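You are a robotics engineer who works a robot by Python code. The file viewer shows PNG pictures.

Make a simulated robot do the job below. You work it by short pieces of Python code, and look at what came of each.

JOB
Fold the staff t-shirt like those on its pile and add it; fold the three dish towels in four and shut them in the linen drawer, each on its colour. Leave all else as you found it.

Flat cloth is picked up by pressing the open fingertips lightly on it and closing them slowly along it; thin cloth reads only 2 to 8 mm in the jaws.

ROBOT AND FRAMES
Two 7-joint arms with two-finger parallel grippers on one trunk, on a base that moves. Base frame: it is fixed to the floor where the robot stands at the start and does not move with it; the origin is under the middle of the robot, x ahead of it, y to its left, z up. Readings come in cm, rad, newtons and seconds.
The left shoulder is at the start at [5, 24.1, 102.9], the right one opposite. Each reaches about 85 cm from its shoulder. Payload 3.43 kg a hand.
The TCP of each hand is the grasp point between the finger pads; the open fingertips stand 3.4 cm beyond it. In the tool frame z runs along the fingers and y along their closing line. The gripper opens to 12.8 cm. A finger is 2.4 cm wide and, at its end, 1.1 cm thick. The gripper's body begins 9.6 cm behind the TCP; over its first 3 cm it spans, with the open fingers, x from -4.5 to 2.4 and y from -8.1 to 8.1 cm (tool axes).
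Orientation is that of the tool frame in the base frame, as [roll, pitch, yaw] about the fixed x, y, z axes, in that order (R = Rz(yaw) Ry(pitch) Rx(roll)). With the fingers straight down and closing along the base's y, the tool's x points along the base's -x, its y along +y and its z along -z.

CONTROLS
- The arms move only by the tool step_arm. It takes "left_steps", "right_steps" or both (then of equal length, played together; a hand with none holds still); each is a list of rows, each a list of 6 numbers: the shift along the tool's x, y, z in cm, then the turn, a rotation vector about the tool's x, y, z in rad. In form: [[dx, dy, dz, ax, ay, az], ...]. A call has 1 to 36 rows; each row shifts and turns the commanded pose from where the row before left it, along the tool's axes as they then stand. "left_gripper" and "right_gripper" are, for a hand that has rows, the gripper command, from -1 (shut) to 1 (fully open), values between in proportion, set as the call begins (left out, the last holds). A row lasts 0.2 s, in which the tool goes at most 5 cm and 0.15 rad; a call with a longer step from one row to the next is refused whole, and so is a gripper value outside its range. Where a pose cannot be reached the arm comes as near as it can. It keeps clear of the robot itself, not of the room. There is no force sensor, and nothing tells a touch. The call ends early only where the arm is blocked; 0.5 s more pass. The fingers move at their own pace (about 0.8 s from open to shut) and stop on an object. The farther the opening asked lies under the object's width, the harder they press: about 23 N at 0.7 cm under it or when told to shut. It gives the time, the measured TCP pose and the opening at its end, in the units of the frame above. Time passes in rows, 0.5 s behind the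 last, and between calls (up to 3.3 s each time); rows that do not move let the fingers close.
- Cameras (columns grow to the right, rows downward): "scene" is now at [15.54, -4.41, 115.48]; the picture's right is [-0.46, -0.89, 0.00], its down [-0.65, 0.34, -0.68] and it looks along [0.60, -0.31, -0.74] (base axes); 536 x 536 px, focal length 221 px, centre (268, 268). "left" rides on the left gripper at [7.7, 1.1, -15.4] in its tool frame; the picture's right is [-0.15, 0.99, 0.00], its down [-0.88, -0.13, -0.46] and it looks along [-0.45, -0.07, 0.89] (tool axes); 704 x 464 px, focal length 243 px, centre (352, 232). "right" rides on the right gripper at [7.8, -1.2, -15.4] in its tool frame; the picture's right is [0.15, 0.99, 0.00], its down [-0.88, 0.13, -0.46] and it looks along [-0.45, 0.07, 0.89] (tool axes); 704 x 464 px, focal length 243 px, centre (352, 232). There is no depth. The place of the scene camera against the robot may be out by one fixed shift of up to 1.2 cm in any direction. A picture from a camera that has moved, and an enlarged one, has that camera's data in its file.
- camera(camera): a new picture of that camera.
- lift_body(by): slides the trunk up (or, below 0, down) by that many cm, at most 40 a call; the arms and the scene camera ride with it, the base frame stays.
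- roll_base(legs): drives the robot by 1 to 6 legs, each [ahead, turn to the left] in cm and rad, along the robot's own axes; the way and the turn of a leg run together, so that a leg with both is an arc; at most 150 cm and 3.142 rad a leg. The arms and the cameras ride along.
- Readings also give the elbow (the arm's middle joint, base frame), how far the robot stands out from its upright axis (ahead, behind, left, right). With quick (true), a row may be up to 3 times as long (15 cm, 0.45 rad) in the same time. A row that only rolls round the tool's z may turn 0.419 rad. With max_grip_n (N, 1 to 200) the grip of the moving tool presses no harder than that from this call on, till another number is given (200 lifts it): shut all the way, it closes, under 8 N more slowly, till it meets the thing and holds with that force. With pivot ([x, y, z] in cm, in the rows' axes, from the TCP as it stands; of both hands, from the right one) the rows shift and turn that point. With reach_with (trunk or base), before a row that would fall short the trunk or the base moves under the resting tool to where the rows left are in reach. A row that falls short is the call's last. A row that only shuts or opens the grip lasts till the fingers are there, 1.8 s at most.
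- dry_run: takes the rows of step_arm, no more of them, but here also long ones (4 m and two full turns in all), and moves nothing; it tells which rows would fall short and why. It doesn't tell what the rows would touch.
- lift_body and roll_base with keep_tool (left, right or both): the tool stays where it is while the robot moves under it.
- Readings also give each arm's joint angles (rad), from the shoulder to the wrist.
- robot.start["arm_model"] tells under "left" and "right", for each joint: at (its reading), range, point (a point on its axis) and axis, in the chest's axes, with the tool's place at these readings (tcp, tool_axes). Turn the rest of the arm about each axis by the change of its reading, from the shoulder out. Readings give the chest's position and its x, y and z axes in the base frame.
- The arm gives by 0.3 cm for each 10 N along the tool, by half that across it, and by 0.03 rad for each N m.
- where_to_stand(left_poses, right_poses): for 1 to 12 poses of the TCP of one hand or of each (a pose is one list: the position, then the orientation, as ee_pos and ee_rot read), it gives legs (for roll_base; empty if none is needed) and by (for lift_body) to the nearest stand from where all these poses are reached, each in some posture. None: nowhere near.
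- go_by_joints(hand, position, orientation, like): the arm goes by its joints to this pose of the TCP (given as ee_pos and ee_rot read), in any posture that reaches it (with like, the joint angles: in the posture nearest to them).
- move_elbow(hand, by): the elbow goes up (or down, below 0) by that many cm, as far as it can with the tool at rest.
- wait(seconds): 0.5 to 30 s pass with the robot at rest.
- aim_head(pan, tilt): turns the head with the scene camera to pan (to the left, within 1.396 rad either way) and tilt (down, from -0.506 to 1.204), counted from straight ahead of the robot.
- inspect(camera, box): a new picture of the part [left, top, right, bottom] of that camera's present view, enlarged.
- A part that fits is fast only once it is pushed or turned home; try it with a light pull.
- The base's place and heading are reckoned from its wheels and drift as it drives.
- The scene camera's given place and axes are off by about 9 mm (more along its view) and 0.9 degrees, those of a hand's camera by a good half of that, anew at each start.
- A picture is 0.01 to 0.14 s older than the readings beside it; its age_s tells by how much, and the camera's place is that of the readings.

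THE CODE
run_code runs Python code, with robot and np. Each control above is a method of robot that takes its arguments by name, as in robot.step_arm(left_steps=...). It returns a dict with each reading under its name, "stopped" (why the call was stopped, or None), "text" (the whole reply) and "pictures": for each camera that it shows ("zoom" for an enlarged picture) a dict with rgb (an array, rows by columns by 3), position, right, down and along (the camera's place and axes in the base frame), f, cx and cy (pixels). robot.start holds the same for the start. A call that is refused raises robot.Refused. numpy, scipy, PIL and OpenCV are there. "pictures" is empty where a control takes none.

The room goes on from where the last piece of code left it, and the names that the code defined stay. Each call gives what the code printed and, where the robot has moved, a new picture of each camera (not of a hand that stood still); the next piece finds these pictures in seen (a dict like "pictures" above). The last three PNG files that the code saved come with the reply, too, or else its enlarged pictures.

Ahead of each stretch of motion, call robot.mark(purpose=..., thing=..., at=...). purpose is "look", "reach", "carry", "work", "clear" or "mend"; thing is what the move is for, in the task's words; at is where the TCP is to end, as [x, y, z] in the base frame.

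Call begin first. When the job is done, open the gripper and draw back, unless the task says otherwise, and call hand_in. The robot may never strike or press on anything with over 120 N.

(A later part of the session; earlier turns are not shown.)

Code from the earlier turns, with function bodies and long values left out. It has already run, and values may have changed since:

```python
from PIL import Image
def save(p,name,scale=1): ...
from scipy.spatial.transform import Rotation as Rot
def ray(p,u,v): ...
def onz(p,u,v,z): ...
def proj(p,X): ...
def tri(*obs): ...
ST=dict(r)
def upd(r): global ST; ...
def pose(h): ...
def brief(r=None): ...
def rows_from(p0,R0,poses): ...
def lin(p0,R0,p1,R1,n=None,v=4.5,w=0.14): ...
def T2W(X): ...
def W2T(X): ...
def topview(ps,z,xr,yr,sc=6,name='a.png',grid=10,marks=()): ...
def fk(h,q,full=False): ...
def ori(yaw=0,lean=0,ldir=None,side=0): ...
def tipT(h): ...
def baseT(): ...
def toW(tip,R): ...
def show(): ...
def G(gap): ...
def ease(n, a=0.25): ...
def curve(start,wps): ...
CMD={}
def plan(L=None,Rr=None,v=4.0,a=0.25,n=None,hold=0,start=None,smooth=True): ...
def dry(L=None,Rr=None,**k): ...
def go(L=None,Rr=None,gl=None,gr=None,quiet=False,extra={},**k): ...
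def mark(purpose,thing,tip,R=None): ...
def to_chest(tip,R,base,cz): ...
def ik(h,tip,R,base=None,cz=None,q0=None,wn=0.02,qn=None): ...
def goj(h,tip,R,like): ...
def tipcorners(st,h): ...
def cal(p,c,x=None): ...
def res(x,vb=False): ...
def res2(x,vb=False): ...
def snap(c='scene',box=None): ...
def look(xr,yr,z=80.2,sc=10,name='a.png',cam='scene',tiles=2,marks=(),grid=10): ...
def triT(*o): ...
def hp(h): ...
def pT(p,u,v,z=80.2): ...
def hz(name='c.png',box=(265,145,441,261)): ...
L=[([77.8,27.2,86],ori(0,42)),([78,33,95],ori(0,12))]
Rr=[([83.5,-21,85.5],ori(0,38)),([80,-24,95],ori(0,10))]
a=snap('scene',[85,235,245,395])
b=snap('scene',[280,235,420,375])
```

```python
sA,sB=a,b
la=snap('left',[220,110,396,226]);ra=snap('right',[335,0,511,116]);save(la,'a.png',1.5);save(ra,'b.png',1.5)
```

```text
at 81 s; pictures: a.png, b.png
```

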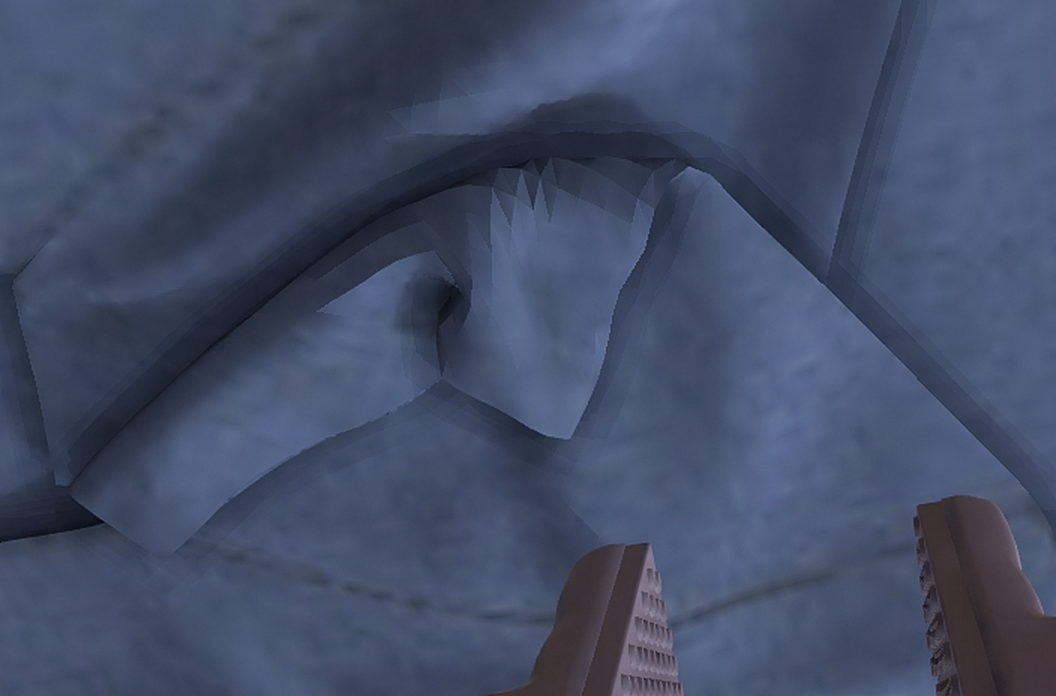

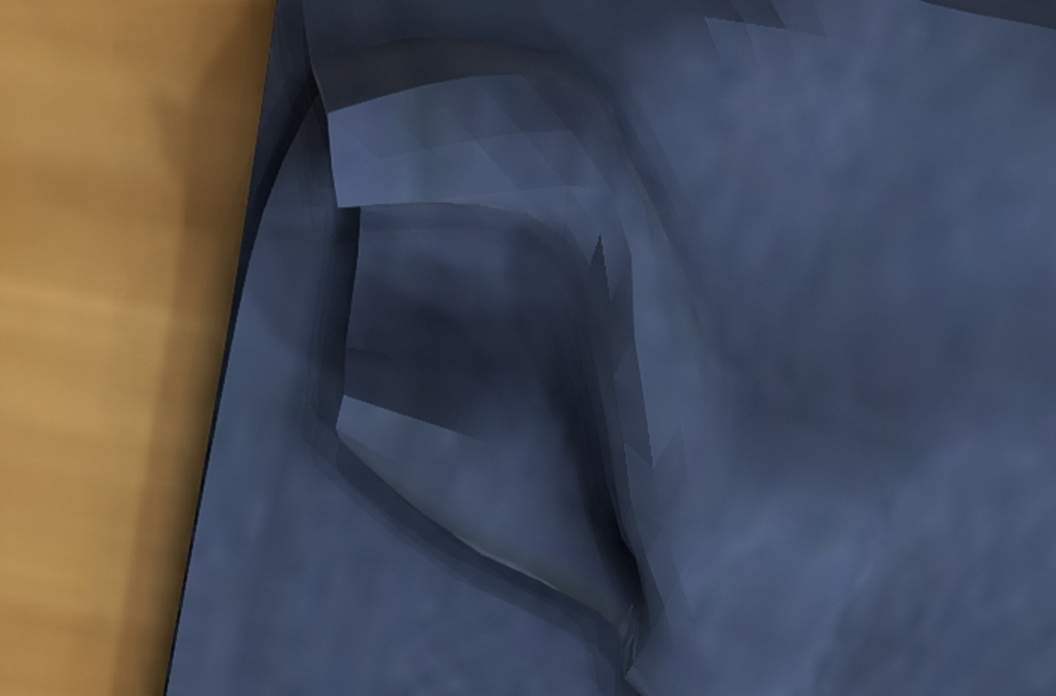

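```python
print(triT((sA,279,168.5),(la,572/1.5,438/1.5)))
print(triT((sA,410,151.5),(la,165/1.5,555/1.5)))
print(triT((sA,207.5,231),(la,692/1.5,167/1.5)))
print(triT((sA,296,204),(la,448/1.5,300/1.5)))
print('hem ridge',triT((sB,437,396),(ra,329/1.5,112/1.5)))
Lf=snap('left');Rf=snap('right');Sf=snap()
print('sh far',triT((sA,171,90),(Lf,411,219)))
print('hem far',triT((sB,317,108),(Rf,346,220)))
print('collar',triT((sA,92,158),(Lf,435,176)))
```

```text
(array([81.63, 27.68, 82.49]), [0.16, 0.16])
(array([82.82, 17.86, 83.04]), [0.11, 0.11])
(array([76.43, 31.4 , 81.87]), [0.16, 0.16])
(array([78.48, 25.69, 82.02]), [0.03, 0.03])
hem ridge (array([ 67.15, -23.7 ,  83.44]), [0.02, 0.02])
sh far (array([91.46, 40.83, 80.58]), [0.01, 0.01])
hem far (array([ 90.33, -24.48,  81.38]), [0.06, 0.06])
collar (array([84.31, 44.31, 80.34]), [0.2, 0.2])
at 81 s; pictures: none, as the robot has not moved
```

```python
L=[([72,8,93],ori(0,3)),([66.5,-21.5,88],ori()),([66.5,-21.5,80.5],ori())];Rr=[([86,-23,93],ori(0,5)),([88.5,-21.5,88],ori()),([88.5,-21.5,80.5],ori())]
dry(L,Rr)
L2=L+[([66.5,-20,95],ori()),([66.5,-10,108],ori()),([66.5,5,105],ori()),([66.5,22,83],ori())]
R2_=Rr+[([88.5,-20,95],ori()),([88.5,-10,108],ori(0,10)),([88.5,5,105],ori(0,15)),([88.5,22,83],ori(0,30))]
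dry(L2,R2_)
for h,tp,o in(('left',[66.5,-21.5,80.5],ori()),('right',[88.5,-21.5,80.5],ori())):
    q,e,pts=ik(h,tp,o,q0=ST[h+'_joint angles']);print(q,e,pts[3],pts[5])
```

```text
21 rows: left hand would fall short: row 15, 16, 17 (row 15: the arm would meet the robot's body; short by 3.0 cm and 0.0 rad; no clear posture reaches the last pose from here; it does with the tool turned by [-0.506, 0.14, 0.0] rad about the base axes; with reach_with the robot looks for a place from which the rows are in reach)
(first 36 rows at full speed only)
45 rows: left hand would fall short: row 13, 14, 15, 17 (row 13: the arm would meet the robot's body; short by 2.7 cm and 0.0 rad; another posture of the arm reaches the last pose; with reach_with the robot looks for a place from which the rows are in reach)
right hand would fall short: row 34, 35, 36 (row 34: the arm would meet the robot's body; short by 1.7 cm and 0.017 rad; no clear posture reaches the last pose from here; it does with the tool turned by [0.227, -0.052, 0.122] rad about the base axes; with reach_with the robot looks for a place from which the rows are in reach)
[ 1.35 -0.38 -1.57  1.19  1.34 -1.48  1.58] 2.2806356159913226 [ 64.6   12.03 107.86] [ 66.3  -17.98 107.43]
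[ 1.44  0.58 -1.56  1.25  1.48 -1.48  0.66] 3.422119092855497e-05 [ 63.69 -38.23 110.46] [ 88.5 -21.5 107.5]
at 81 s; pictures: scene
```

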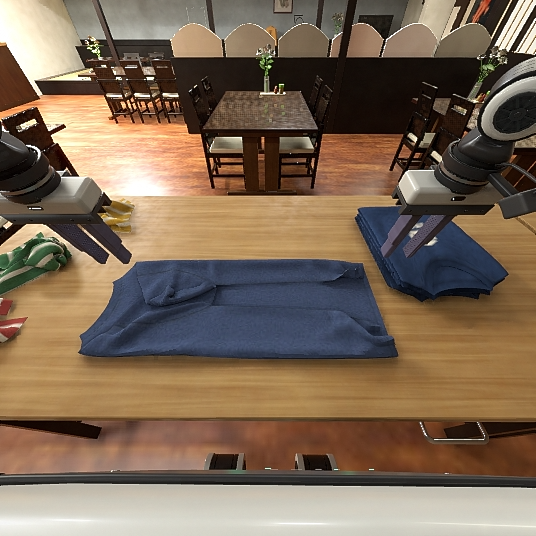

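```python
def xf(w,base,cz=None):
    b0=baseT();cz0=ST['chest position'][2];cz=cz0 if cz is None else cz
    Rd=Rot.from_euler('z',b0[2]-np.radians(base[2]))
    return [(Rd.apply(np.array(p,float)-[base[0],base[1],cz])+[b0[0],b0[1],cz0],Rd*R) for p,R in w]
def longrows(h,w):
    return rows_from(*toW(*tipT(h)),[toW(p,R) for p,R in w])
import re
def dryat(base,L=None,Rr=None,cz=None,full=False):
    kw={}
    if L: kw['left_steps']=longrows('left',xf(L,base,cz))
    if Rr: kw['right_steps']=longrows('right',xf(Rr,base,cz))
    t=robot.dry_run(**kw)['text']
    if full: return t
    return ' | '.join(re.sub(r'\(1 is at the shoulder\)|hand would fall short','',l)[:150] for l in t.split('\n'))
for base in [(32,1.5,-15),(30,1.5,-25),(26,1.5,-20),(28,-5,-10),(28,-9,-5),(28,-9,5),(26,-12,10)]:
  for ln in (0,15):
    L=[([66.5,-21.5,92],ori()),([66.5,-21.5,80.5],ori()),([66.5,-20,112],ori())];Rr=[([88.5,-21.5,92],ori(0,ln)),([88.5,-21.5,80.5],ori(0,ln)),([88.5,-20,112],ori(0,ln))]
    print(base,ln,dryat(base,L,Rr,cz=120))
```

```text
(32, 1.5, -15) 0 left : row 3 (row 3: the arm would meet the other arm; short by 9.7 cm and 0.0 rad; another posture of the arm reaches the last pose; with reach_with  | right : row 3 (row 3: the arm would meet the other arm; short by 10.7 cm and 0.0 rad; the last pose is in reach with the trunk moved by 5.0 cm; with r
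(32, 1.5, -15) 15 every row is in reach
(30, 1.5, -25) 0 left : row 1, 2, 3 (row 1: the arm would meet the other arm; short by 4.5 cm and 0.052 rad; another posture of the arm reaches the last pose; with rea | right : row 1, 2, 3 (row 1: the arm is stretched; short by 3.8 cm and 0.052 rad; no clear posture reaches the last pose from here; it does with the ba
(30, 1.5, -25) 15 every row is in reach
(26, 1.5, -20) 0 left : row 1, 2, 3 (row 1: the arm would meet the other arm; short by 4.2 cm and 0.035 rad; another posture of the arm reaches the last pose; with rea | right : row 1, 2, 3 (row 1: the arm is stretched; short by 5.6 cm and 0.052 rad; no clear posture reaches the last pose from here; it does with the ba
(26, 1.5, -20) 15 left : row 1, 2 (row 1: the arm would meet the other arm; short by 2.3 cm and 0.017 rad; another posture of the arm reaches the last pose; with reach_ | right : row 1, 2, 3 (row 1: the arm would meet the other arm; short by 1.0 cm and 0.017 rad; the last pose is in reach with the trunk moved by 5.0 cm;
(28, -5, -10) 0 left : row 1, 2, 3 (row 1: the arm would meet the other arm; short by 1.0 cm and 0.0 rad; another posture of the arm reaches the last pose; with reach | right : row 2, 3 (row 2: the arm would meet the other arm; short by 10.6 cm and 0.0 rad; no clear posture reaches the last pose from here; it does wit
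(28, -5, -10) 15 every row is in reach
(28, -9, -5) 0 left : row 3 (row 3: the arm would meet the other arm; short by 7.3 cm and 0.0 rad; another posture of the arm reaches the last pose; with reach_with  | right : row 3 (row 3: the arm would meet the other arm; short by 6.9 cm and 0.0 rad; the last pose is in reach with the trunk moved by 5.0 cm; with re
(28, -9, -5) 15 every row is in reach
(28, -9, 5) 0 every row is in reach
(28, -9, 5) 15 every row is in reach
(26, -12, 10) 0 left : row 2, 3 (row 2: the arm would meet the robot's body; short by 6.3 cm and 0.0 rad; the last pose is in reach with the trunk moved by 5.0 cm; wi
(26, -12, 10) 15 left : row 2, 3 (row 2: the arm would meet the robot's body; short by 6.3 cm and 0.0 rad; the last pose is in reach with the trunk moved by 5.0 cm; wi
at 81 s; pictures: scene
```

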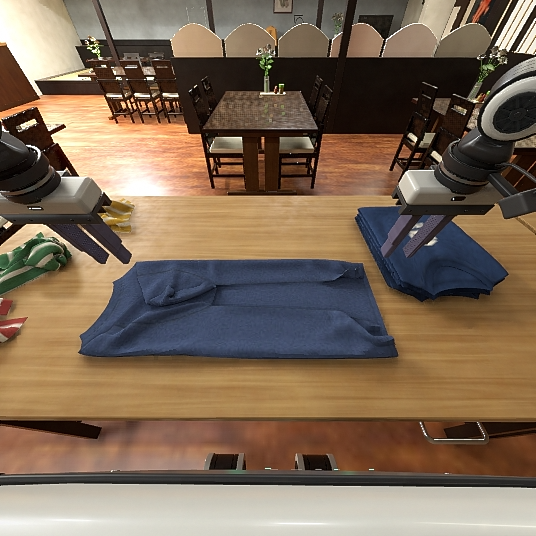

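```python
def o2(lx=0,ly=0,yaw=0): return Rot.from_euler('x',ly,degrees=True)*Rot.from_euler('y',-lx,degrees=True)*ori(yaw)
base=(32.2,1.5,-15)
L=[([66,-23,92],o2(0,6)),([66,-23,80.2],o2(0,6)),([66,-21,95],o2(0,6)),([66,-20,112],o2(0,6)),([66,-8,111],o2(0,0)),([66,0,109],o2(0,0))]
Rr=[([89,-23,92],o2(15,6)),([89,-23,80.4],o2(15,6)),([89,-21,95],o2(15,6)),([89,-20,112],o2(15,6)),([89,-8,111],o2(15,0)),([89,0,109],o2(15,0))]
print(dryat(base,L,Rr,cz=121))
for hd in(5,15,25,32):
  for lx,ly in((15,-10),(20,-25),(30,-35)):
    L=[([66,-3,110],o2(0,0)),([66,10,103],o2(0,ly/2)),([66,20,83],o2(0,ly)),([66,26,82],o2(0,-12))]
    Rr=[([89,-3,110],o2(15,0)),([89,10,103],o2(lx,ly/2)),([89,20,83],o2(lx,ly)),([89,26,82],o2(lx,-12))]
    print(hd,lx,ly,dryat((32.2,1.5,hd),L,Rr,cz=121))
```

```text
left : row 1, 2, 4 (row 1: the arm would meet the robot's body; short by 1.5 cm and 0.017 rad; another posture of the arm reaches the last pose; with 
5 15 -10 right : row 3, 4 (row 3: the arm would meet the robot's body; short by 12.4 cm and 0.052 rad; no clear posture reaches the last pose from here; with r
5 20 -25 right : row 3, 4 (row 3: the arm would meet the robot's body; short by 17.9 cm and 0.175 rad; no clear posture reaches the last pose from here; with r
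5 30 -35 right : row 3, 4 (row 3: the arm would meet the robot's body; short by 18.5 cm and 0.262 rad; no clear posture reaches the last pose from here; with r
15 15 -10 right : row 3, 4 (row 3: the arm would meet the robot's body; short by 2.1 cm and 0.0 rad; no clear posture reaches the last pose from here; it does w
15 20 -25 right : row 3, 4 (row 3: the arm would meet the robot's body; short by 8.5 cm and 0.087 rad; no clear posture reaches the last pose from here; it does
15 30 -35 right : row 3, 4 (row 3: the arm would meet the robot's body; short by 10.2 cm and 0.14 rad; no clear posture reaches the last pose from here; it does
25 15 -10 left : row 1 (row 1: the arm would meet the robot's body; short by 2.8 cm and 0.017 rad; another posture of the arm reaches the last pose; with reach_ | right : row 4 (row 4: the arm is stretched; short by 2.0 cm and 0.017 rad; no clear posture reaches the last pose from here; it does with the base 10.
25 20 -25 left : row 1 (row 1: the arm would meet the robot's body; short by 2.8 cm and 0.017 rad; another posture of the arm reaches the last pose; with reach_ | right : row 3, 4 (row 3: the arm would meet the robot's body; short by 1.0 cm and 0.017 rad; the last pose is in reach with the trunk moved by -10.0 c
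25 30 -35 left : row 1 (row 1: the arm would meet the robot's body; short by 2.8 cm and 0.017 rad; another posture of the arm reaches the last pose; with reach_ | right : row 3, 4 (row 3: the arm would meet the robot's body; short by 3.5 cm and 0.052 rad; another posture of the arm reaches the last pose; with re
32 15 -10 left : row 1, 2 (row 1: the arm would meet the robot's body; short by 6.4 cm and 0.07 rad; another posture of the arm reaches the last pose; with reac
32 20 -25 left : row 1, 2 (row 1: the arm would meet the robot's body; short by 6.4 cm and 0.07 rad; another posture of the arm reaches the last pose; with reac
32 30 -35 left : row 1, 2 (row 1: the arm would meet the robot's body; short by 6.4 cm and 0.07 rad; another posture of the arm reaches the last pose; with reac
at 81 s; pictures: scene
```

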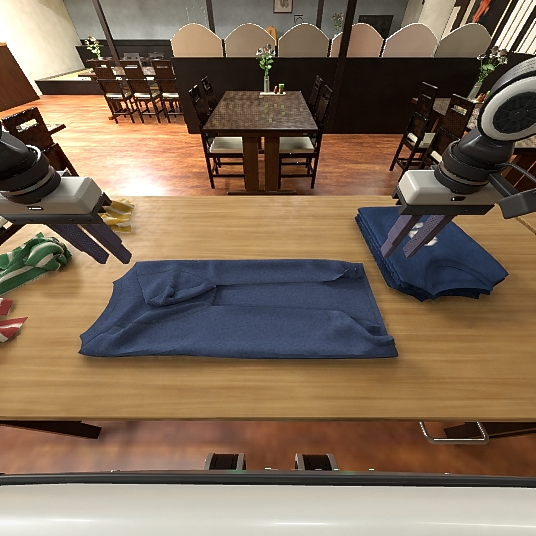

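```python
for hd in(-19,-22,-25):
  for lx in (15,22):
    L=[([66,-23,92],o2(0,6)),([66,-23,80.2],o2(0,6)),([66,-21,95],o2(0,0)),([66,-20,113],o2(0,-10)),([66,-12,112],o2(0,-20)),([66,-4,110],o2(0,-28))]
    Rr=[([89,-23,92],o2(lx,6)),([89,-23,80.4],o2(lx,6)),([89,-21,95],o2(lx,6)),([89,-20,113],o2(lx,6)),([89,-12,112],o2(lx,8)),([89,-4,110],o2(lx,8))]
    print(hd,lx,dryat((32.2,1.5,hd),L,Rr,cz=121))
for hd in(0,26,30,34):
  for lx in (20,28):
    L=[([66,-4,110],o2(0,-28)),([66,10,103],o2(0,-25)),([66,19,83],o2(0,-20)),([66,25,82],o2(0,-10)),([66,19,81],o2(0,-12))]
    Rr=[([89,-4,110],o2(20,8)),([89,10,103],o2(lx,-5)),([89,19,83],o2(lx,-20)),([89,25,82],o2(lx,-5)),([89,19,81],o2(lx,-12))]
    if hd==0: L=L[:1];Rr=Rr[:1]
    print(hd,lx,dryat((32.2,1.5,hd),L,Rr,cz=121))
```

```text
-19 15 every row is in reach
-19 22 left : row 2 (row 2: the arm would meet the other arm; short by 10.2 cm and 0.0 rad; another posture of the arm reaches the last pose; with reach_with
-22 15 left : row 1, 2, 3 (row 1: the arm would meet the other arm; short by 0.3 cm and 0.0 rad; another posture of the arm reaches the last pose; with reach | right : row 2, 3 (row 2: the arm would meet the other arm; short by 1.9 cm and 0.0 rad; another posture of the arm reaches the last pose; with reach_w
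-22 22 left : row 1, 2, 3 (row 1: the arm would meet the other arm; short by 0.8 cm and 0.0 rad; another posture of the arm reaches the last pose; with reach | right : row 2, 3 (row 2: the arm would meet the other arm; short by 1.9 cm and 0.0 rad; another posture of the arm reaches the last pose; with reach_w
-25 15 every row is in reach
-25 22 left : row 1, 2 (row 1: the arm would meet the other arm; short by 1.3 cm and 0.017 rad; another posture of the arm reaches the last pose; with reach_ | right : row 1, 2 (row 1: the arm would meet the other arm; short by 0.6 cm and 0.017 rad; another posture of the arm reaches the last pose; with reach
0 20 every row is in reach
0 28 every row is in reach
26 20 every row is in reach
26 28 every row is in reach
30 20 every row is in reach
30 28 every row is in reach
34 20 every row is in reach
34 28 every row is in reach
at 81 s; pictures: scene
```

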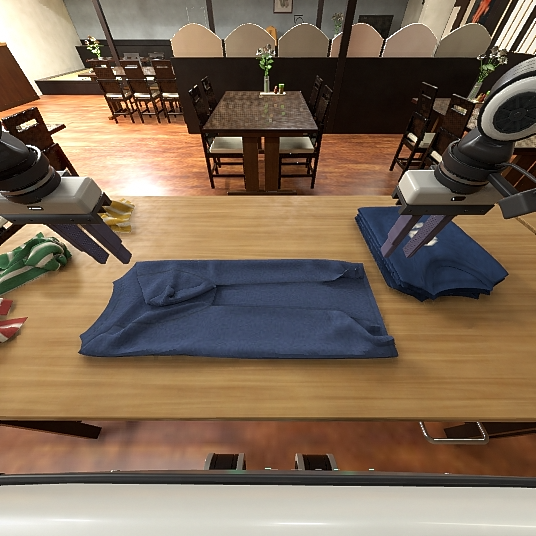

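```python
mark('reach','staff t-shirt',[66,-21.6,86])
upd(robot.lift_body(by=7))
upd(robot.roll_base(legs=[[0,float(np.radians(-18)-baseT()[2])]]));show()
oN=o2(0,0);oF=o2(15,6)
L=[([74,0,96],o2(3,0)),([66,-21.6,86],oN)];Rr=[([83,-29,96],o2(13,3)),([89,-23,87],oF)]
if dry(L+[([66,-21.6,80.2],oN)],Rr+[([89,-23,80.4],oF)]):
    go(L,Rr,gl=4.0,gr=3.8);_=hz(box=(240,130,460,275))
```

```text
t 83.6 stopped None baseT [31.95  2.01 -0.31] chest z 120.86
  left tip [ 85.03  17.78 102.19] z [ 0.2  -0.07 -0.98] x [-0.93  0.29 -0.21] gap 3.5 elb [ 65.  45. 123.] q [ 1.75  1.17 -1.52  1.98  1.57 -1.59  0.81]
  right tip [ 70.16 -37.46 101.89] z [ 0.17 -0.06 -0.98] x [-0.94  0.3  -0.18] gap 3.53 elb [ 41. -52. 123.] q [ 1.67  0.95 -1.45  1.88  1.55 -1.64  0.92]
17 rows: every row is in reach
 err left [-0.09  0.01 -0.05] 0.1 deg
 err right [-0.12  0.26  0.  ] 0.4 deg
t 87.0 stopped None baseT [31.94  2.   -0.31] chest z 120.84
  left tip [ 65.91 -21.59  85.95] z [ 0.  0. -1.] x [-1. -0. -0.] gap 4.01 elb [ 71.   8. 117.] q [ 1.44 -0.15 -1.68  1.33  1.46 -1.46  1.8 ]
  right tip [ 88.88 -22.74  87.  ] z [ 0.26  0.1  -0.96] x [-0.97  0.02 -0.26] gap 3.8 elb [ 55. -39. 115.] q [ 1.39  0.31 -1.52  1.16  1.37 -1.22  0.56]
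at 87 s; pictures: scene, right, left, c.png
```

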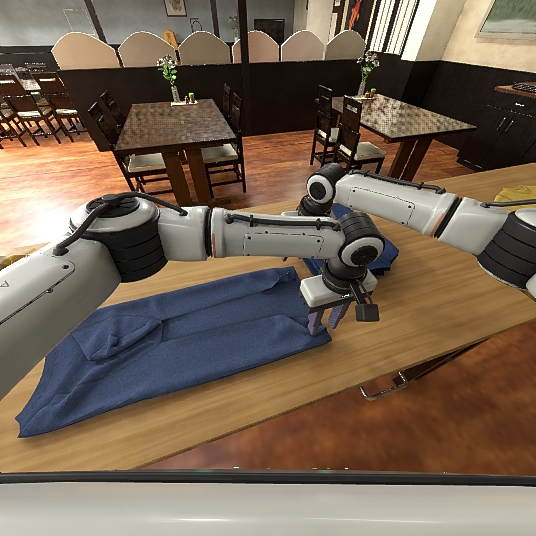

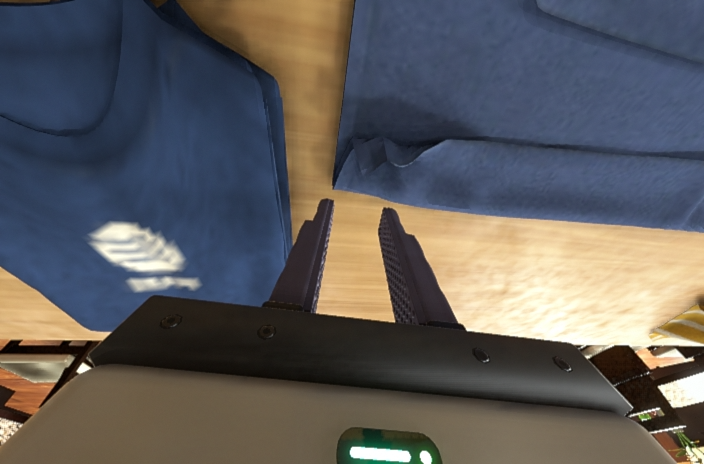

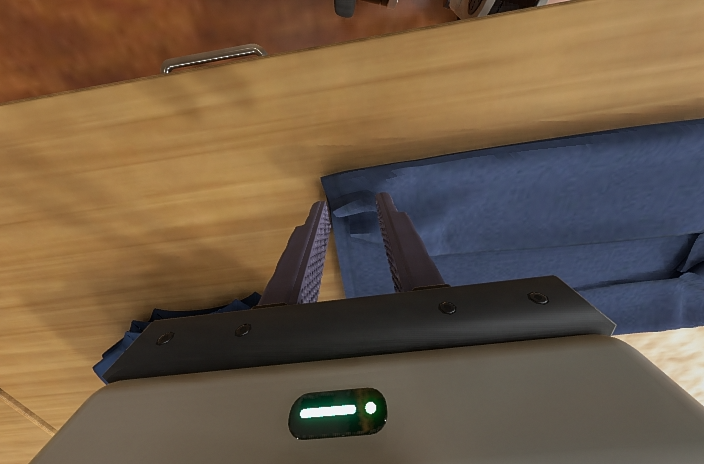

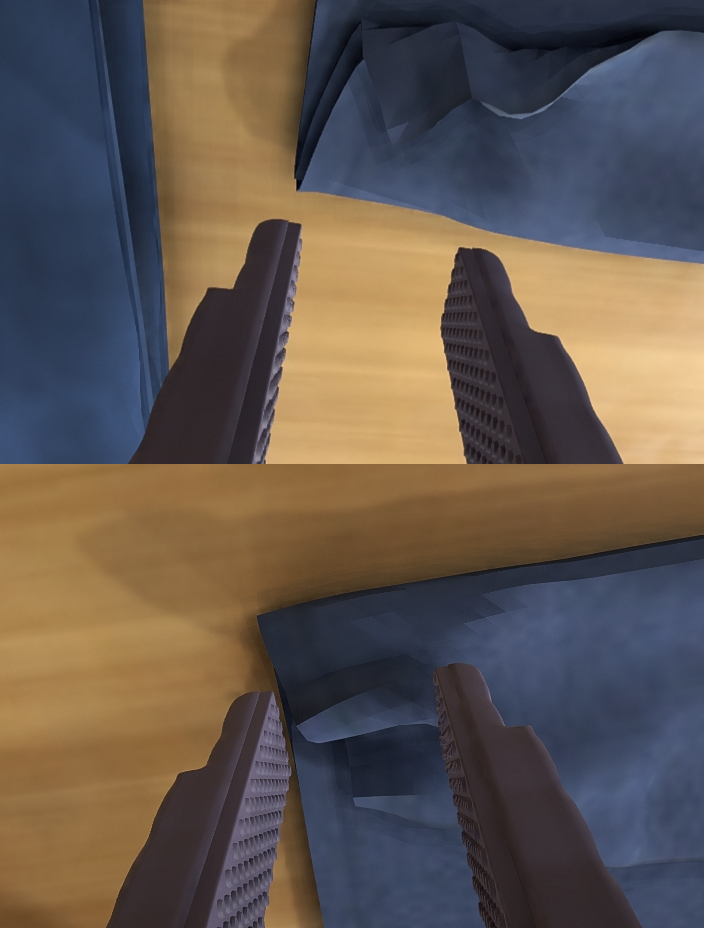

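```python
Rf=hp('right');Lf=hp('left')
print([pT(Rf,u,v,z) for u,v,z in[(332.5,186,80.3),(333,189.5,81.3),(354,2,80.2),(291,230,80.2),(283,100,81),(390,201,81.2)]])
print([pT(Lf,u,v,z) for u,v,z in[(320.5,177.5,80.5),(345,296,80.2),(380,164,80.6)]])
```

```text
[array([ 90.87, -24.56,  80.3 ]), array([ 90.66, -24.53,  81.3 ]), array([ 76.57, -24.51,  80.2 ]), array([ 97.67, -28.97,  80.2 ]), array([ 83.04, -29.27,  81.  ]), array([ 91.46, -18.26,  81.2 ])]
[array([ 64.41, -24.5 ,  80.5 ]), array([ 80.34, -24.54,  80.2 ]), array([ 63.93, -18.45,  80.6 ])]
at 87 s; pictures: none, as the robot has not moved
```

```python
mark('reach','staff t-shirt',[65.8,-21.3,80.2])
go([([65.8,-21.3,82.5],oN),([65.8,-21.3,80.15],oN)],[([89.3,-23.05,82.5],oF),([89.3,-23.05,80.3],oF)],v=1.8)
mark('work','staff t-shirt',[65.8,-19.7,80.2])
go([([65.8,-19.7,80.2],oN)],[([89.3,-21.5,80.45],oF)],n=3,a=0,hold=3,gl=0,gr=0,start=CMD)
_=hz()
```

```text
err left [ 0.03 -0.11  0.39] 0.4 deg
 err right [ 0.02 -0.16  0.3 ] 0.4 deg
t 88.4 stopped None baseT [31.94  2.   -0.31] chest z 120.84
  left tip [ 65.83 -21.41  80.54] z [ 0.01  0.   -1.  ] x [-1.   -0.   -0.01] gap 4.01 elb [ 70.   7. 114.] q [ 1.36 -0.17 -1.77  1.27  1.41 -1.36  1.78]
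  right tip [ 89.32 -23.21  80.6 ] z [ 0.26  0.1  -0.96] x [-0.97  0.03 -0.26] gap 3.79 elb [ 55. -38. 113.] q [ 1.29  0.27 -1.57  1.04  1.34 -1.09  0.51]
 err left [-0.03 -0.3   0.23] 0.5 deg
 err right [-0.09 -0.01  0.29] 0.4 deg
t 89.9 stopped None baseT [31.94  2.   -0.31] chest z 120.81
  left tip [ 65.77 -20.    80.43] z [-0.   -0.01 -1.  ] x [-1.  0.  0.] gap 0.44 elb [ 71.   9. 114.] q [ 1.36 -0.1  -1.76  1.36  1.4  -1.35  1.81]
  right tip [ 89.21 -21.51  80.74] z [ 0.27  0.1  -0.96] x [-0.96  0.03 -0.26] gap 0.41 elb [ 56. -37. 112.] q [ 1.29  0.25 -1.57  1.05  1.32 -1.1   0.55]
at 90 s; pictures: scene, right, left, c.png
```

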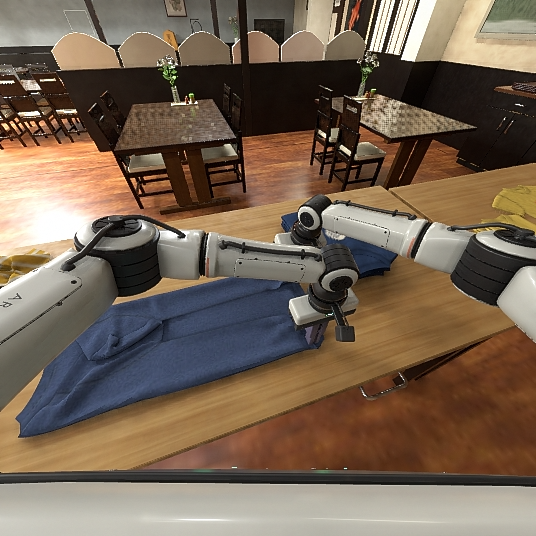

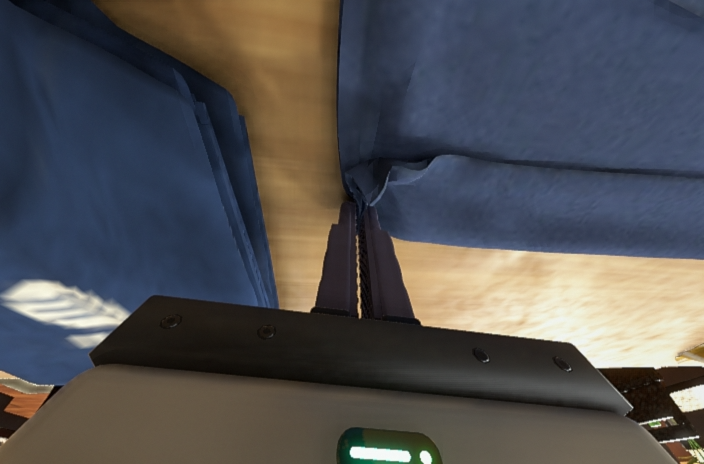

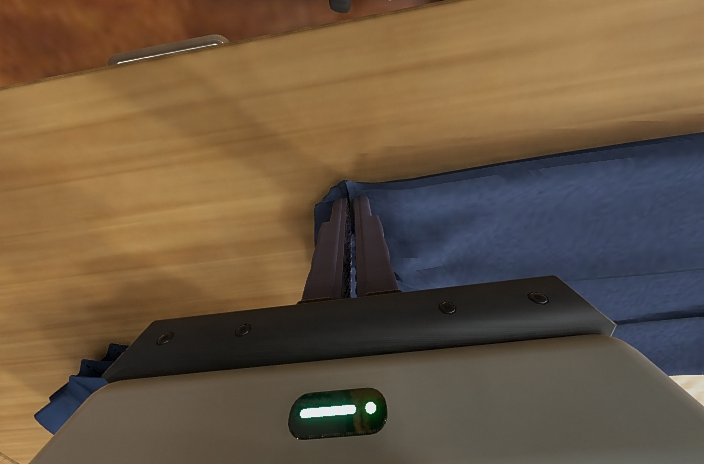

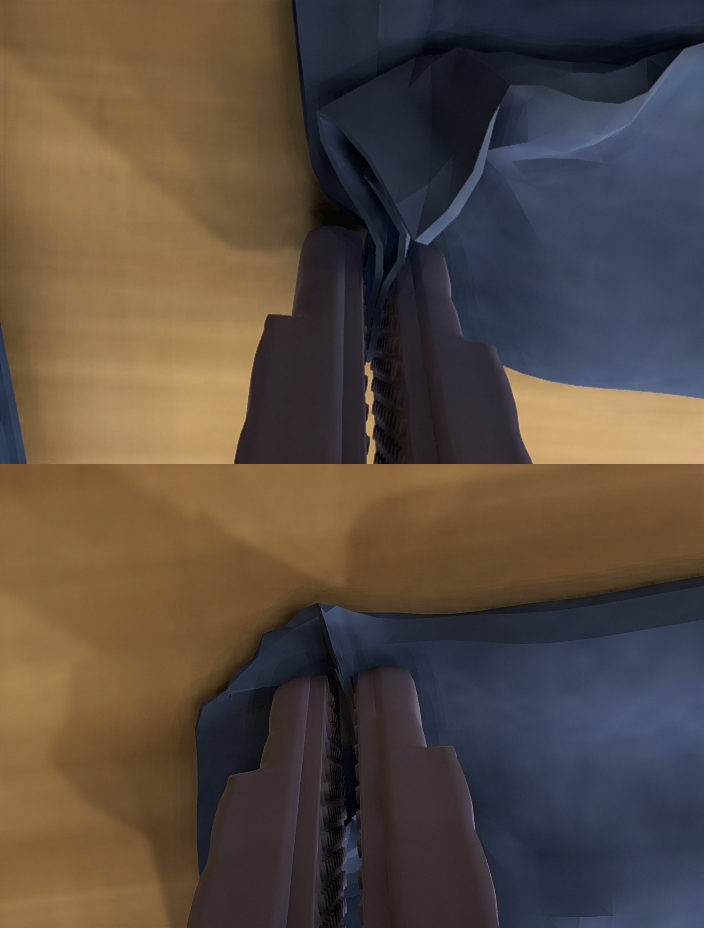

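```python
L=[([65.8,-19.9,86],o2(0,3)),([65.8,-19.5,98],o2(0,-3)),([65.8,-18.5,113],o2(0,-10))];Rr=[([89.3,-21.3,86.3],o2(15,6)),([89.3,-20,98.3],o2(15,6)),([89.3,-18.8,113.5],o2(15,6))]
if dry(L,Rr,start=CMD,v=3):
    mark('work','staff t-shirt',[65.8,-18.5,113])
    go(L,Rr,start=CMD,v=3)
    upd(robot.aim_head(pan=0.45,tilt=0.9))
    _=look((50,115),(-40,60))
```

```text
13 rows: every row is in reach
 err left [-0.07 -0.26 -0.04] 0.1 deg
 err right [-0.15 -0.22  0.02] 0.3 deg
t 93.2 stopped None baseT [31.94  2.   -0.31] chest z 120.79
  left tip [ 65.73 -18.76 112.96] z [ 0.   -0.18 -0.98] x [-1. -0. -0.] gap 0.43 elb [ 72.  14. 130.] q [ 1.84  0.04 -1.26  1.52  1.79 -1.72  1.85]
  right tip [ 89.15 -19.02 113.52] z [ 0.26  0.1  -0.96] x [-0.96  0.03 -0.26] gap 0.41 elb [ 57. -35. 129.] q [ 1.83  0.15 -1.36  0.97  1.6  -1.64  0.55]
at 95 s; pictures: scene, right, left, a.png
```

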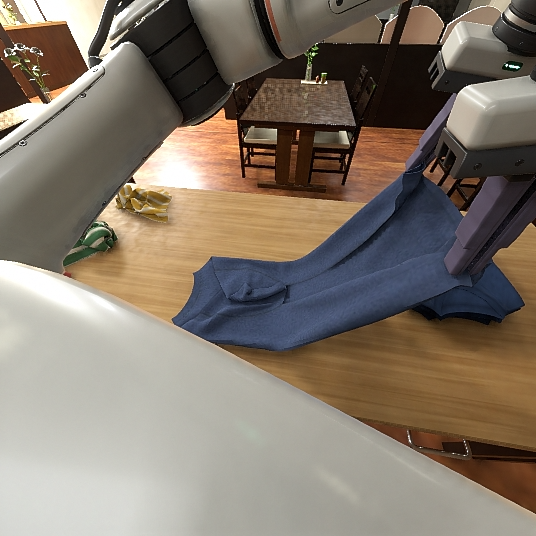

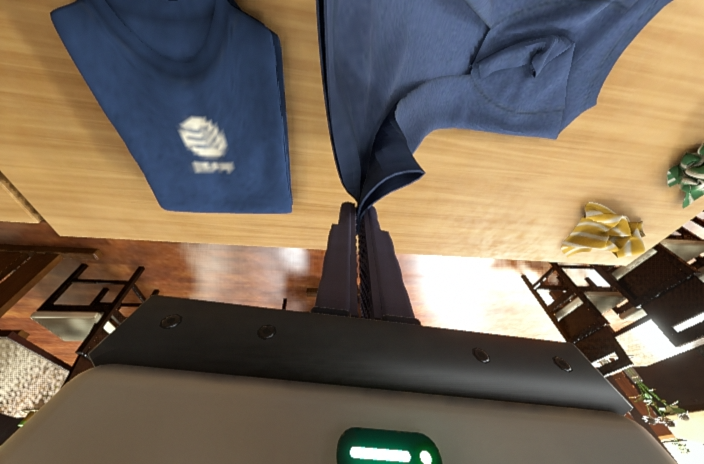

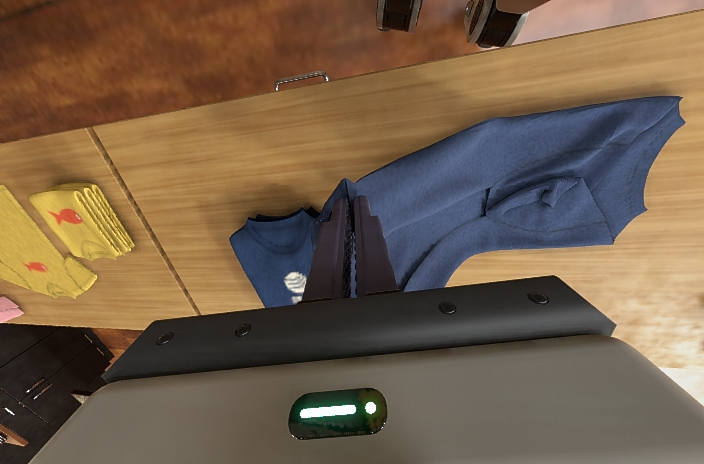

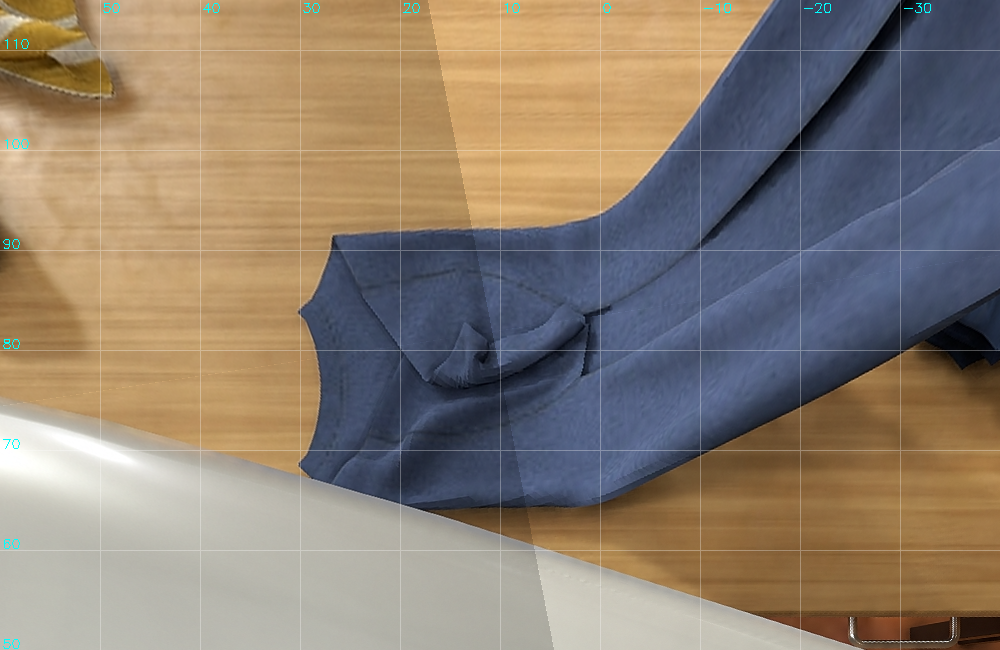

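```python
L=[([65.8,-21,116.5],o2(0,-10)),([65.8,-14,113],o2(0,-19)),([65.8,-4,109.5],o2(0,-28))];Rr=[([89.3,-21.3,117],o2(16,6)),([89.3,-14,113.5],o2(18,7)),([89.3,-4,110],o2(20,8))]
if dry(L,Rr,v=2.5):
    mark('work','staff t-shirt',[65.8,-4,109.5])
    go(L[:1],Rr[:1],v=2,quiet=True);go(L[1:],Rr[1:],v=2.8)
    print(dryat((32,2,30),L[-1:],Rr[-1:]))
    _=look((50,115),(-40,60))
```

```text
11 rows: every row is in reach
 err left [-0.07 -0.04 -0.08] 0.5 deg
 err right [ 0.22 -0.17  0.02] 0.5 deg
t 97.7 stopped None baseT [31.94  2.   -0.31] chest z 120.92
  left tip [ 65.73  -4.04 109.42] z [-0.01 -0.47 -0.88] x [-1.    0.    0.01] gap 0.44 elb [ 73.  36. 121.] q [ 1.56  0.78 -1.06  2.29  1.77 -1.48  1.86]
  right tip [ 89.52  -4.17 110.02] z [ 0.35  0.13 -0.93] x [-0.94  0.04 -0.34] gap 0.41 elb [ 59. -28. 127.] q [ 1.77 -0.08 -1.38  1.04  1.49 -1.48  0.85]
every row is in reach
at 98 s; pictures: scene, right, left, a.png
```

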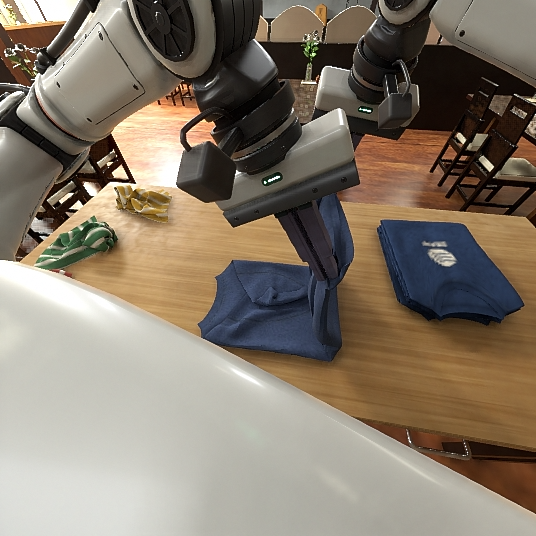

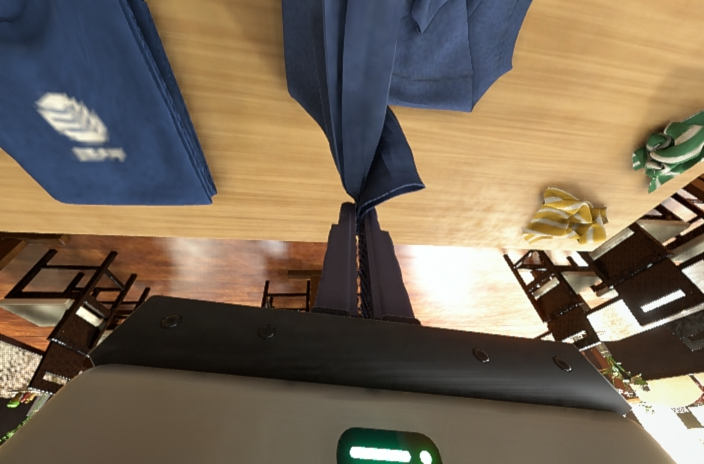

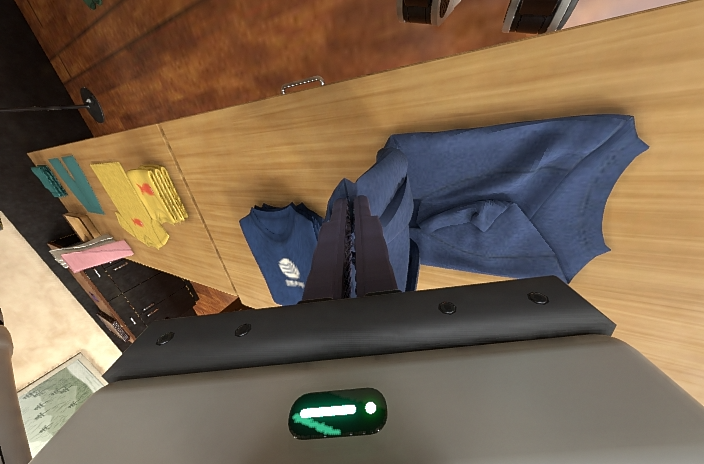

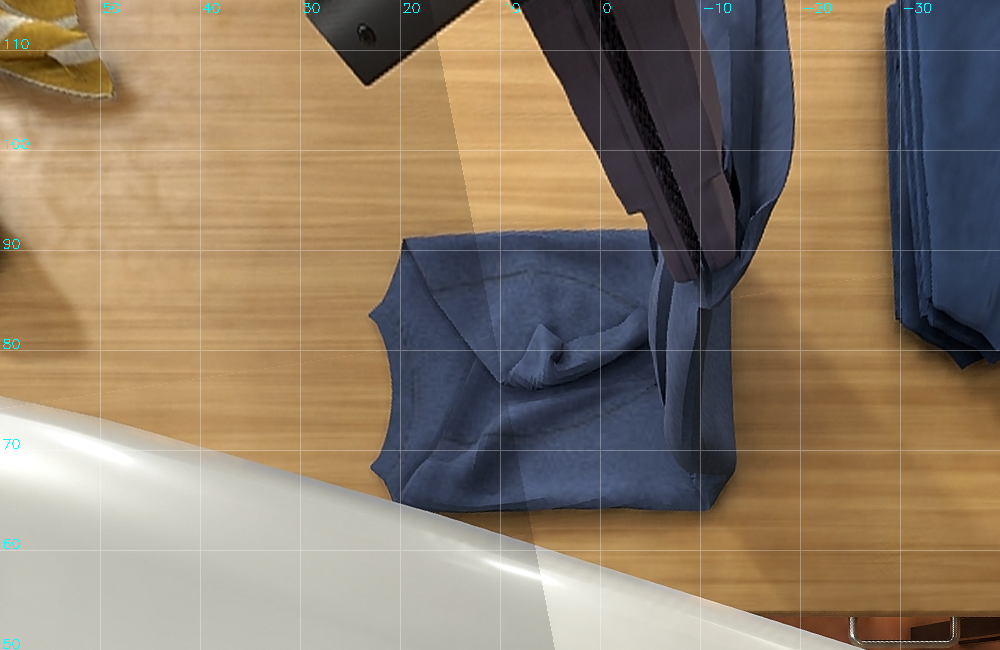

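```python
mark('work','staff t-shirt',[65.8,-4,109.5])
r=upd(robot.roll_base(legs=[[0,float(np.radians(27)-baseT()[2])]],keep_tool='both'));show()
upd(robot.aim_head(pan=-0.3,tilt=0.95))
_=look((50,115),(-40,60))
```

```text
t 105.2 stopped None baseT [32.23  1.34  0.46] chest z 120.88
  left tip [ 65.83  -4.42 109.4 ] z [-0.01 -0.47 -0.88] x [-1.    0.01  0.01] gap 0.44 elb [ 56.  35. 123.] q [ 1.61 -0.1  -1.21  1.59  1.78 -1.46  1.27]
  right tip [ 89.62  -4.86 109.93] z [ 0.35  0.13 -0.93] x [-0.94  0.06 -0.35] gap 0.41 elb [ 73. -35. 125.] q [ 1.81  1.11 -1.38  1.97  1.51 -1.69  1.32]
at 107 s; pictures: scene, right, left, a.png
```

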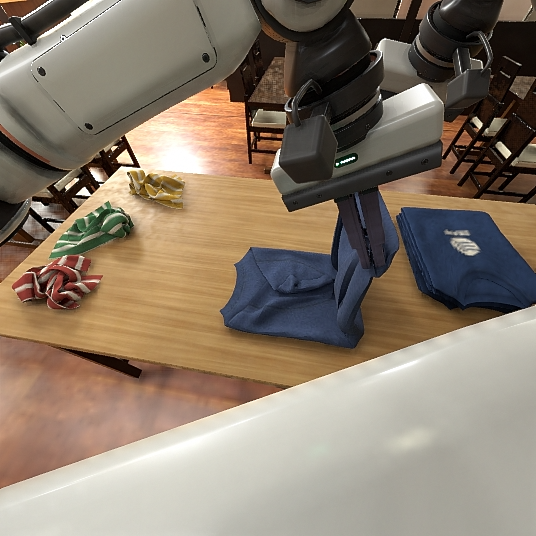

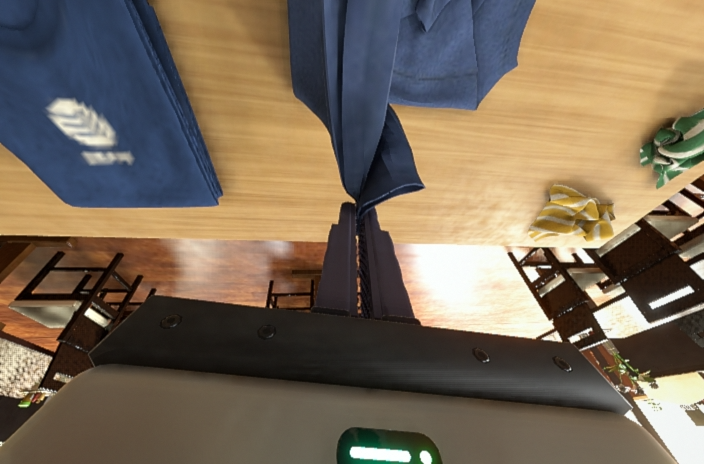

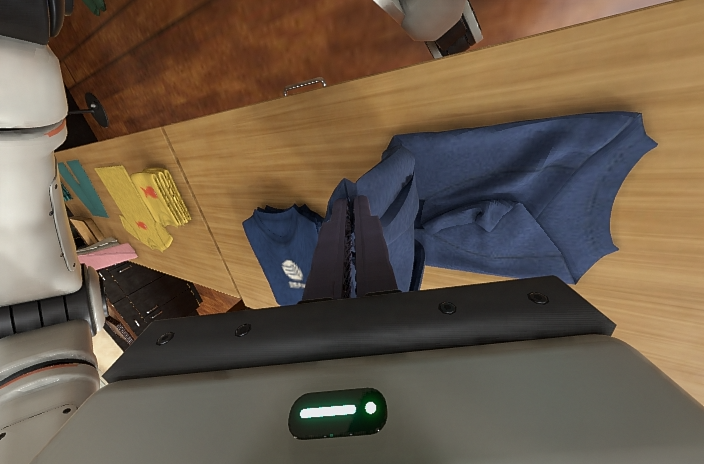

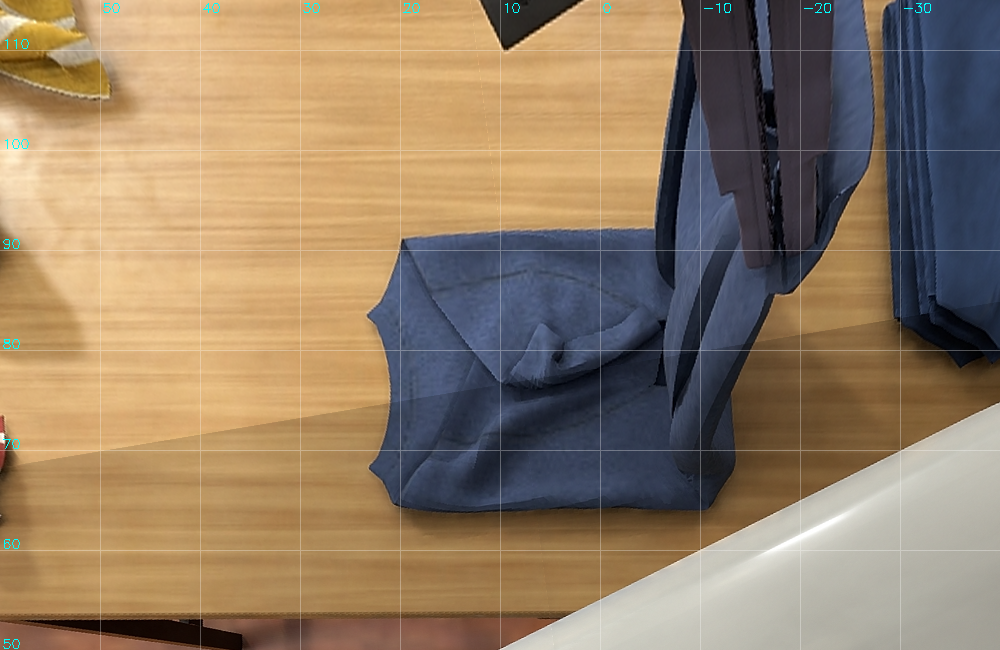

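```python
for lx,ly in((25,-40),(28,-34),(25,-28),(22,-22)):
    L=[([65.8,5.5,101.5],o2(0,-33)),([65.8,12,91],o2(0,-38)),([65.8,14.3,84],o2(0,-42))];Rr=[([88.6,6,102],o2(22,-10)),([88,13,91.5],o2(lx,ly*.75)),([89,15.7,84],o2(lx,ly))]
    if dry(L,Rr,v=3): break
else: raise SystemExit
print(lx,ly)
mark('work','staff t-shirt',[65.8,14.3,84])
go(L,Rr,v=3);_=look((50,115),(-30,50),z=81.5,sc=12)
```

```text
14 rows: right hand would fall short: row 14 (row 14: the arm would meet the robot's body; short by 0.7 cm and 0.017 rad; no clear posture reaches the last pose from here; it does with the base 30.0 cm ahead and 0.0 to the left and the trunk moved by -30.0; it does with the tool turned by [0.14, -0.14, 0.175] rad about the base axes; with reach_with the robot looks for a place from which the rows are in reach)
14 rows: every row is in reach
28 -34
 err left [-0.15  0.06 -0.12] 0.2 deg
 err right [-0.14  0.14 -0.03] 0.4 deg
t 110.0 stopped None baseT [32.23  1.34  0.46] chest z 120.86
  left tip [65.65 14.36 83.88] z [ 0.   -0.67 -0.75] x [-1. -0.  0.] gap 0.44 elb [ 40.  48. 105.] q [ 0.96  0.53 -1.3   1.68  1.68 -1.17  0.49]
  right tip [88.86 15.84 83.97] z [ 0.47 -0.49 -0.73] x [-0.88 -0.26 -0.39] gap 0.42 elb [ 71.   1. 114.] q [ 1.37 -0.16 -1.92  0.81  1.07 -1.71  1.36]
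at 110 s; pictures: scene, right, left, a.png
```

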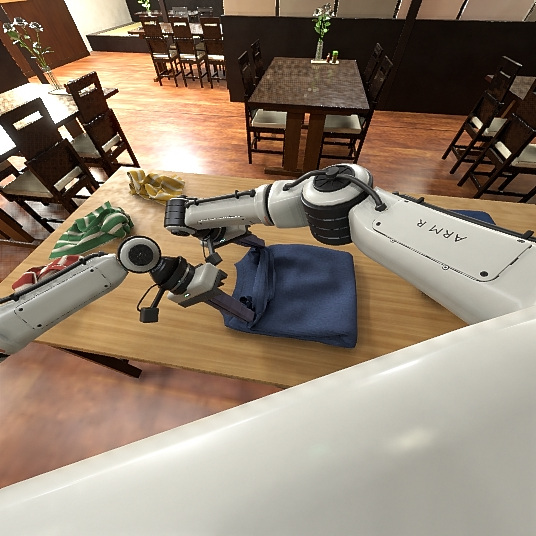

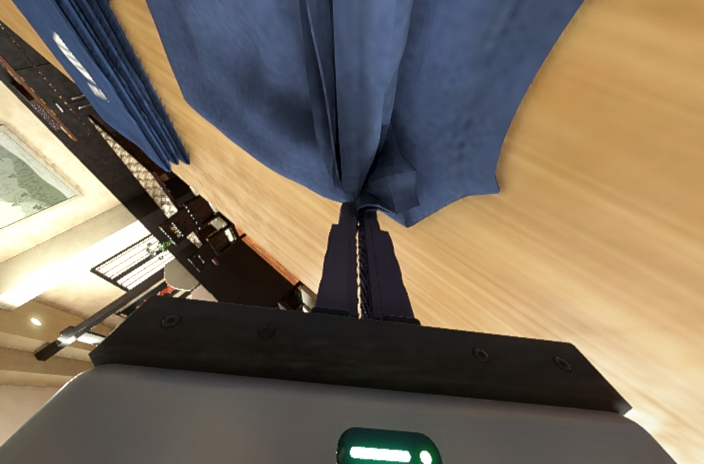

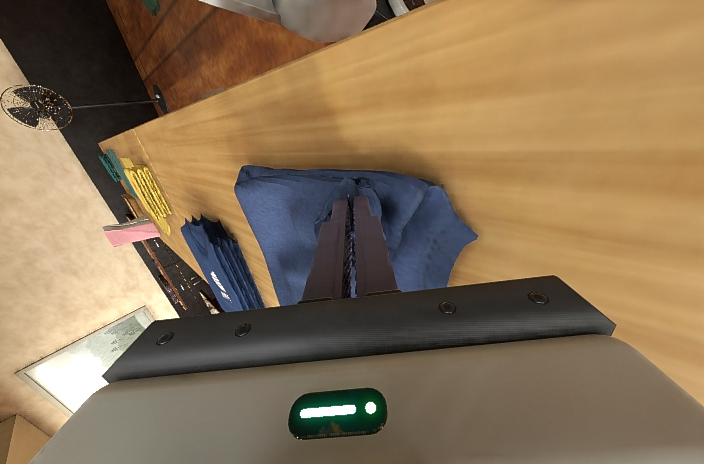

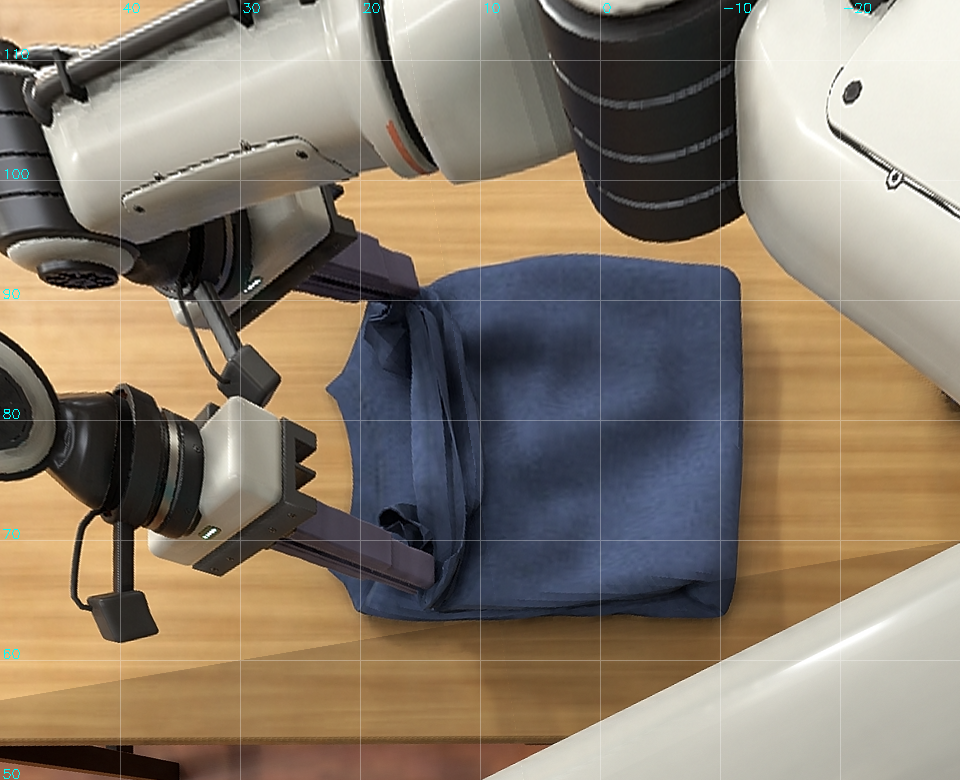

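```python
a=snap('scene',[205,235,315,345]);save(a,'a.png',2);b=snap('right',[260,90,500,248]);c=snap('left',[260,140,500,298])
Image.fromarray(np.vstack([b['rgb'],c['rgb']]).astype(np.uint8)).save('b.png')
```

```text
at 110 s; pictures: a.png, b.png
```

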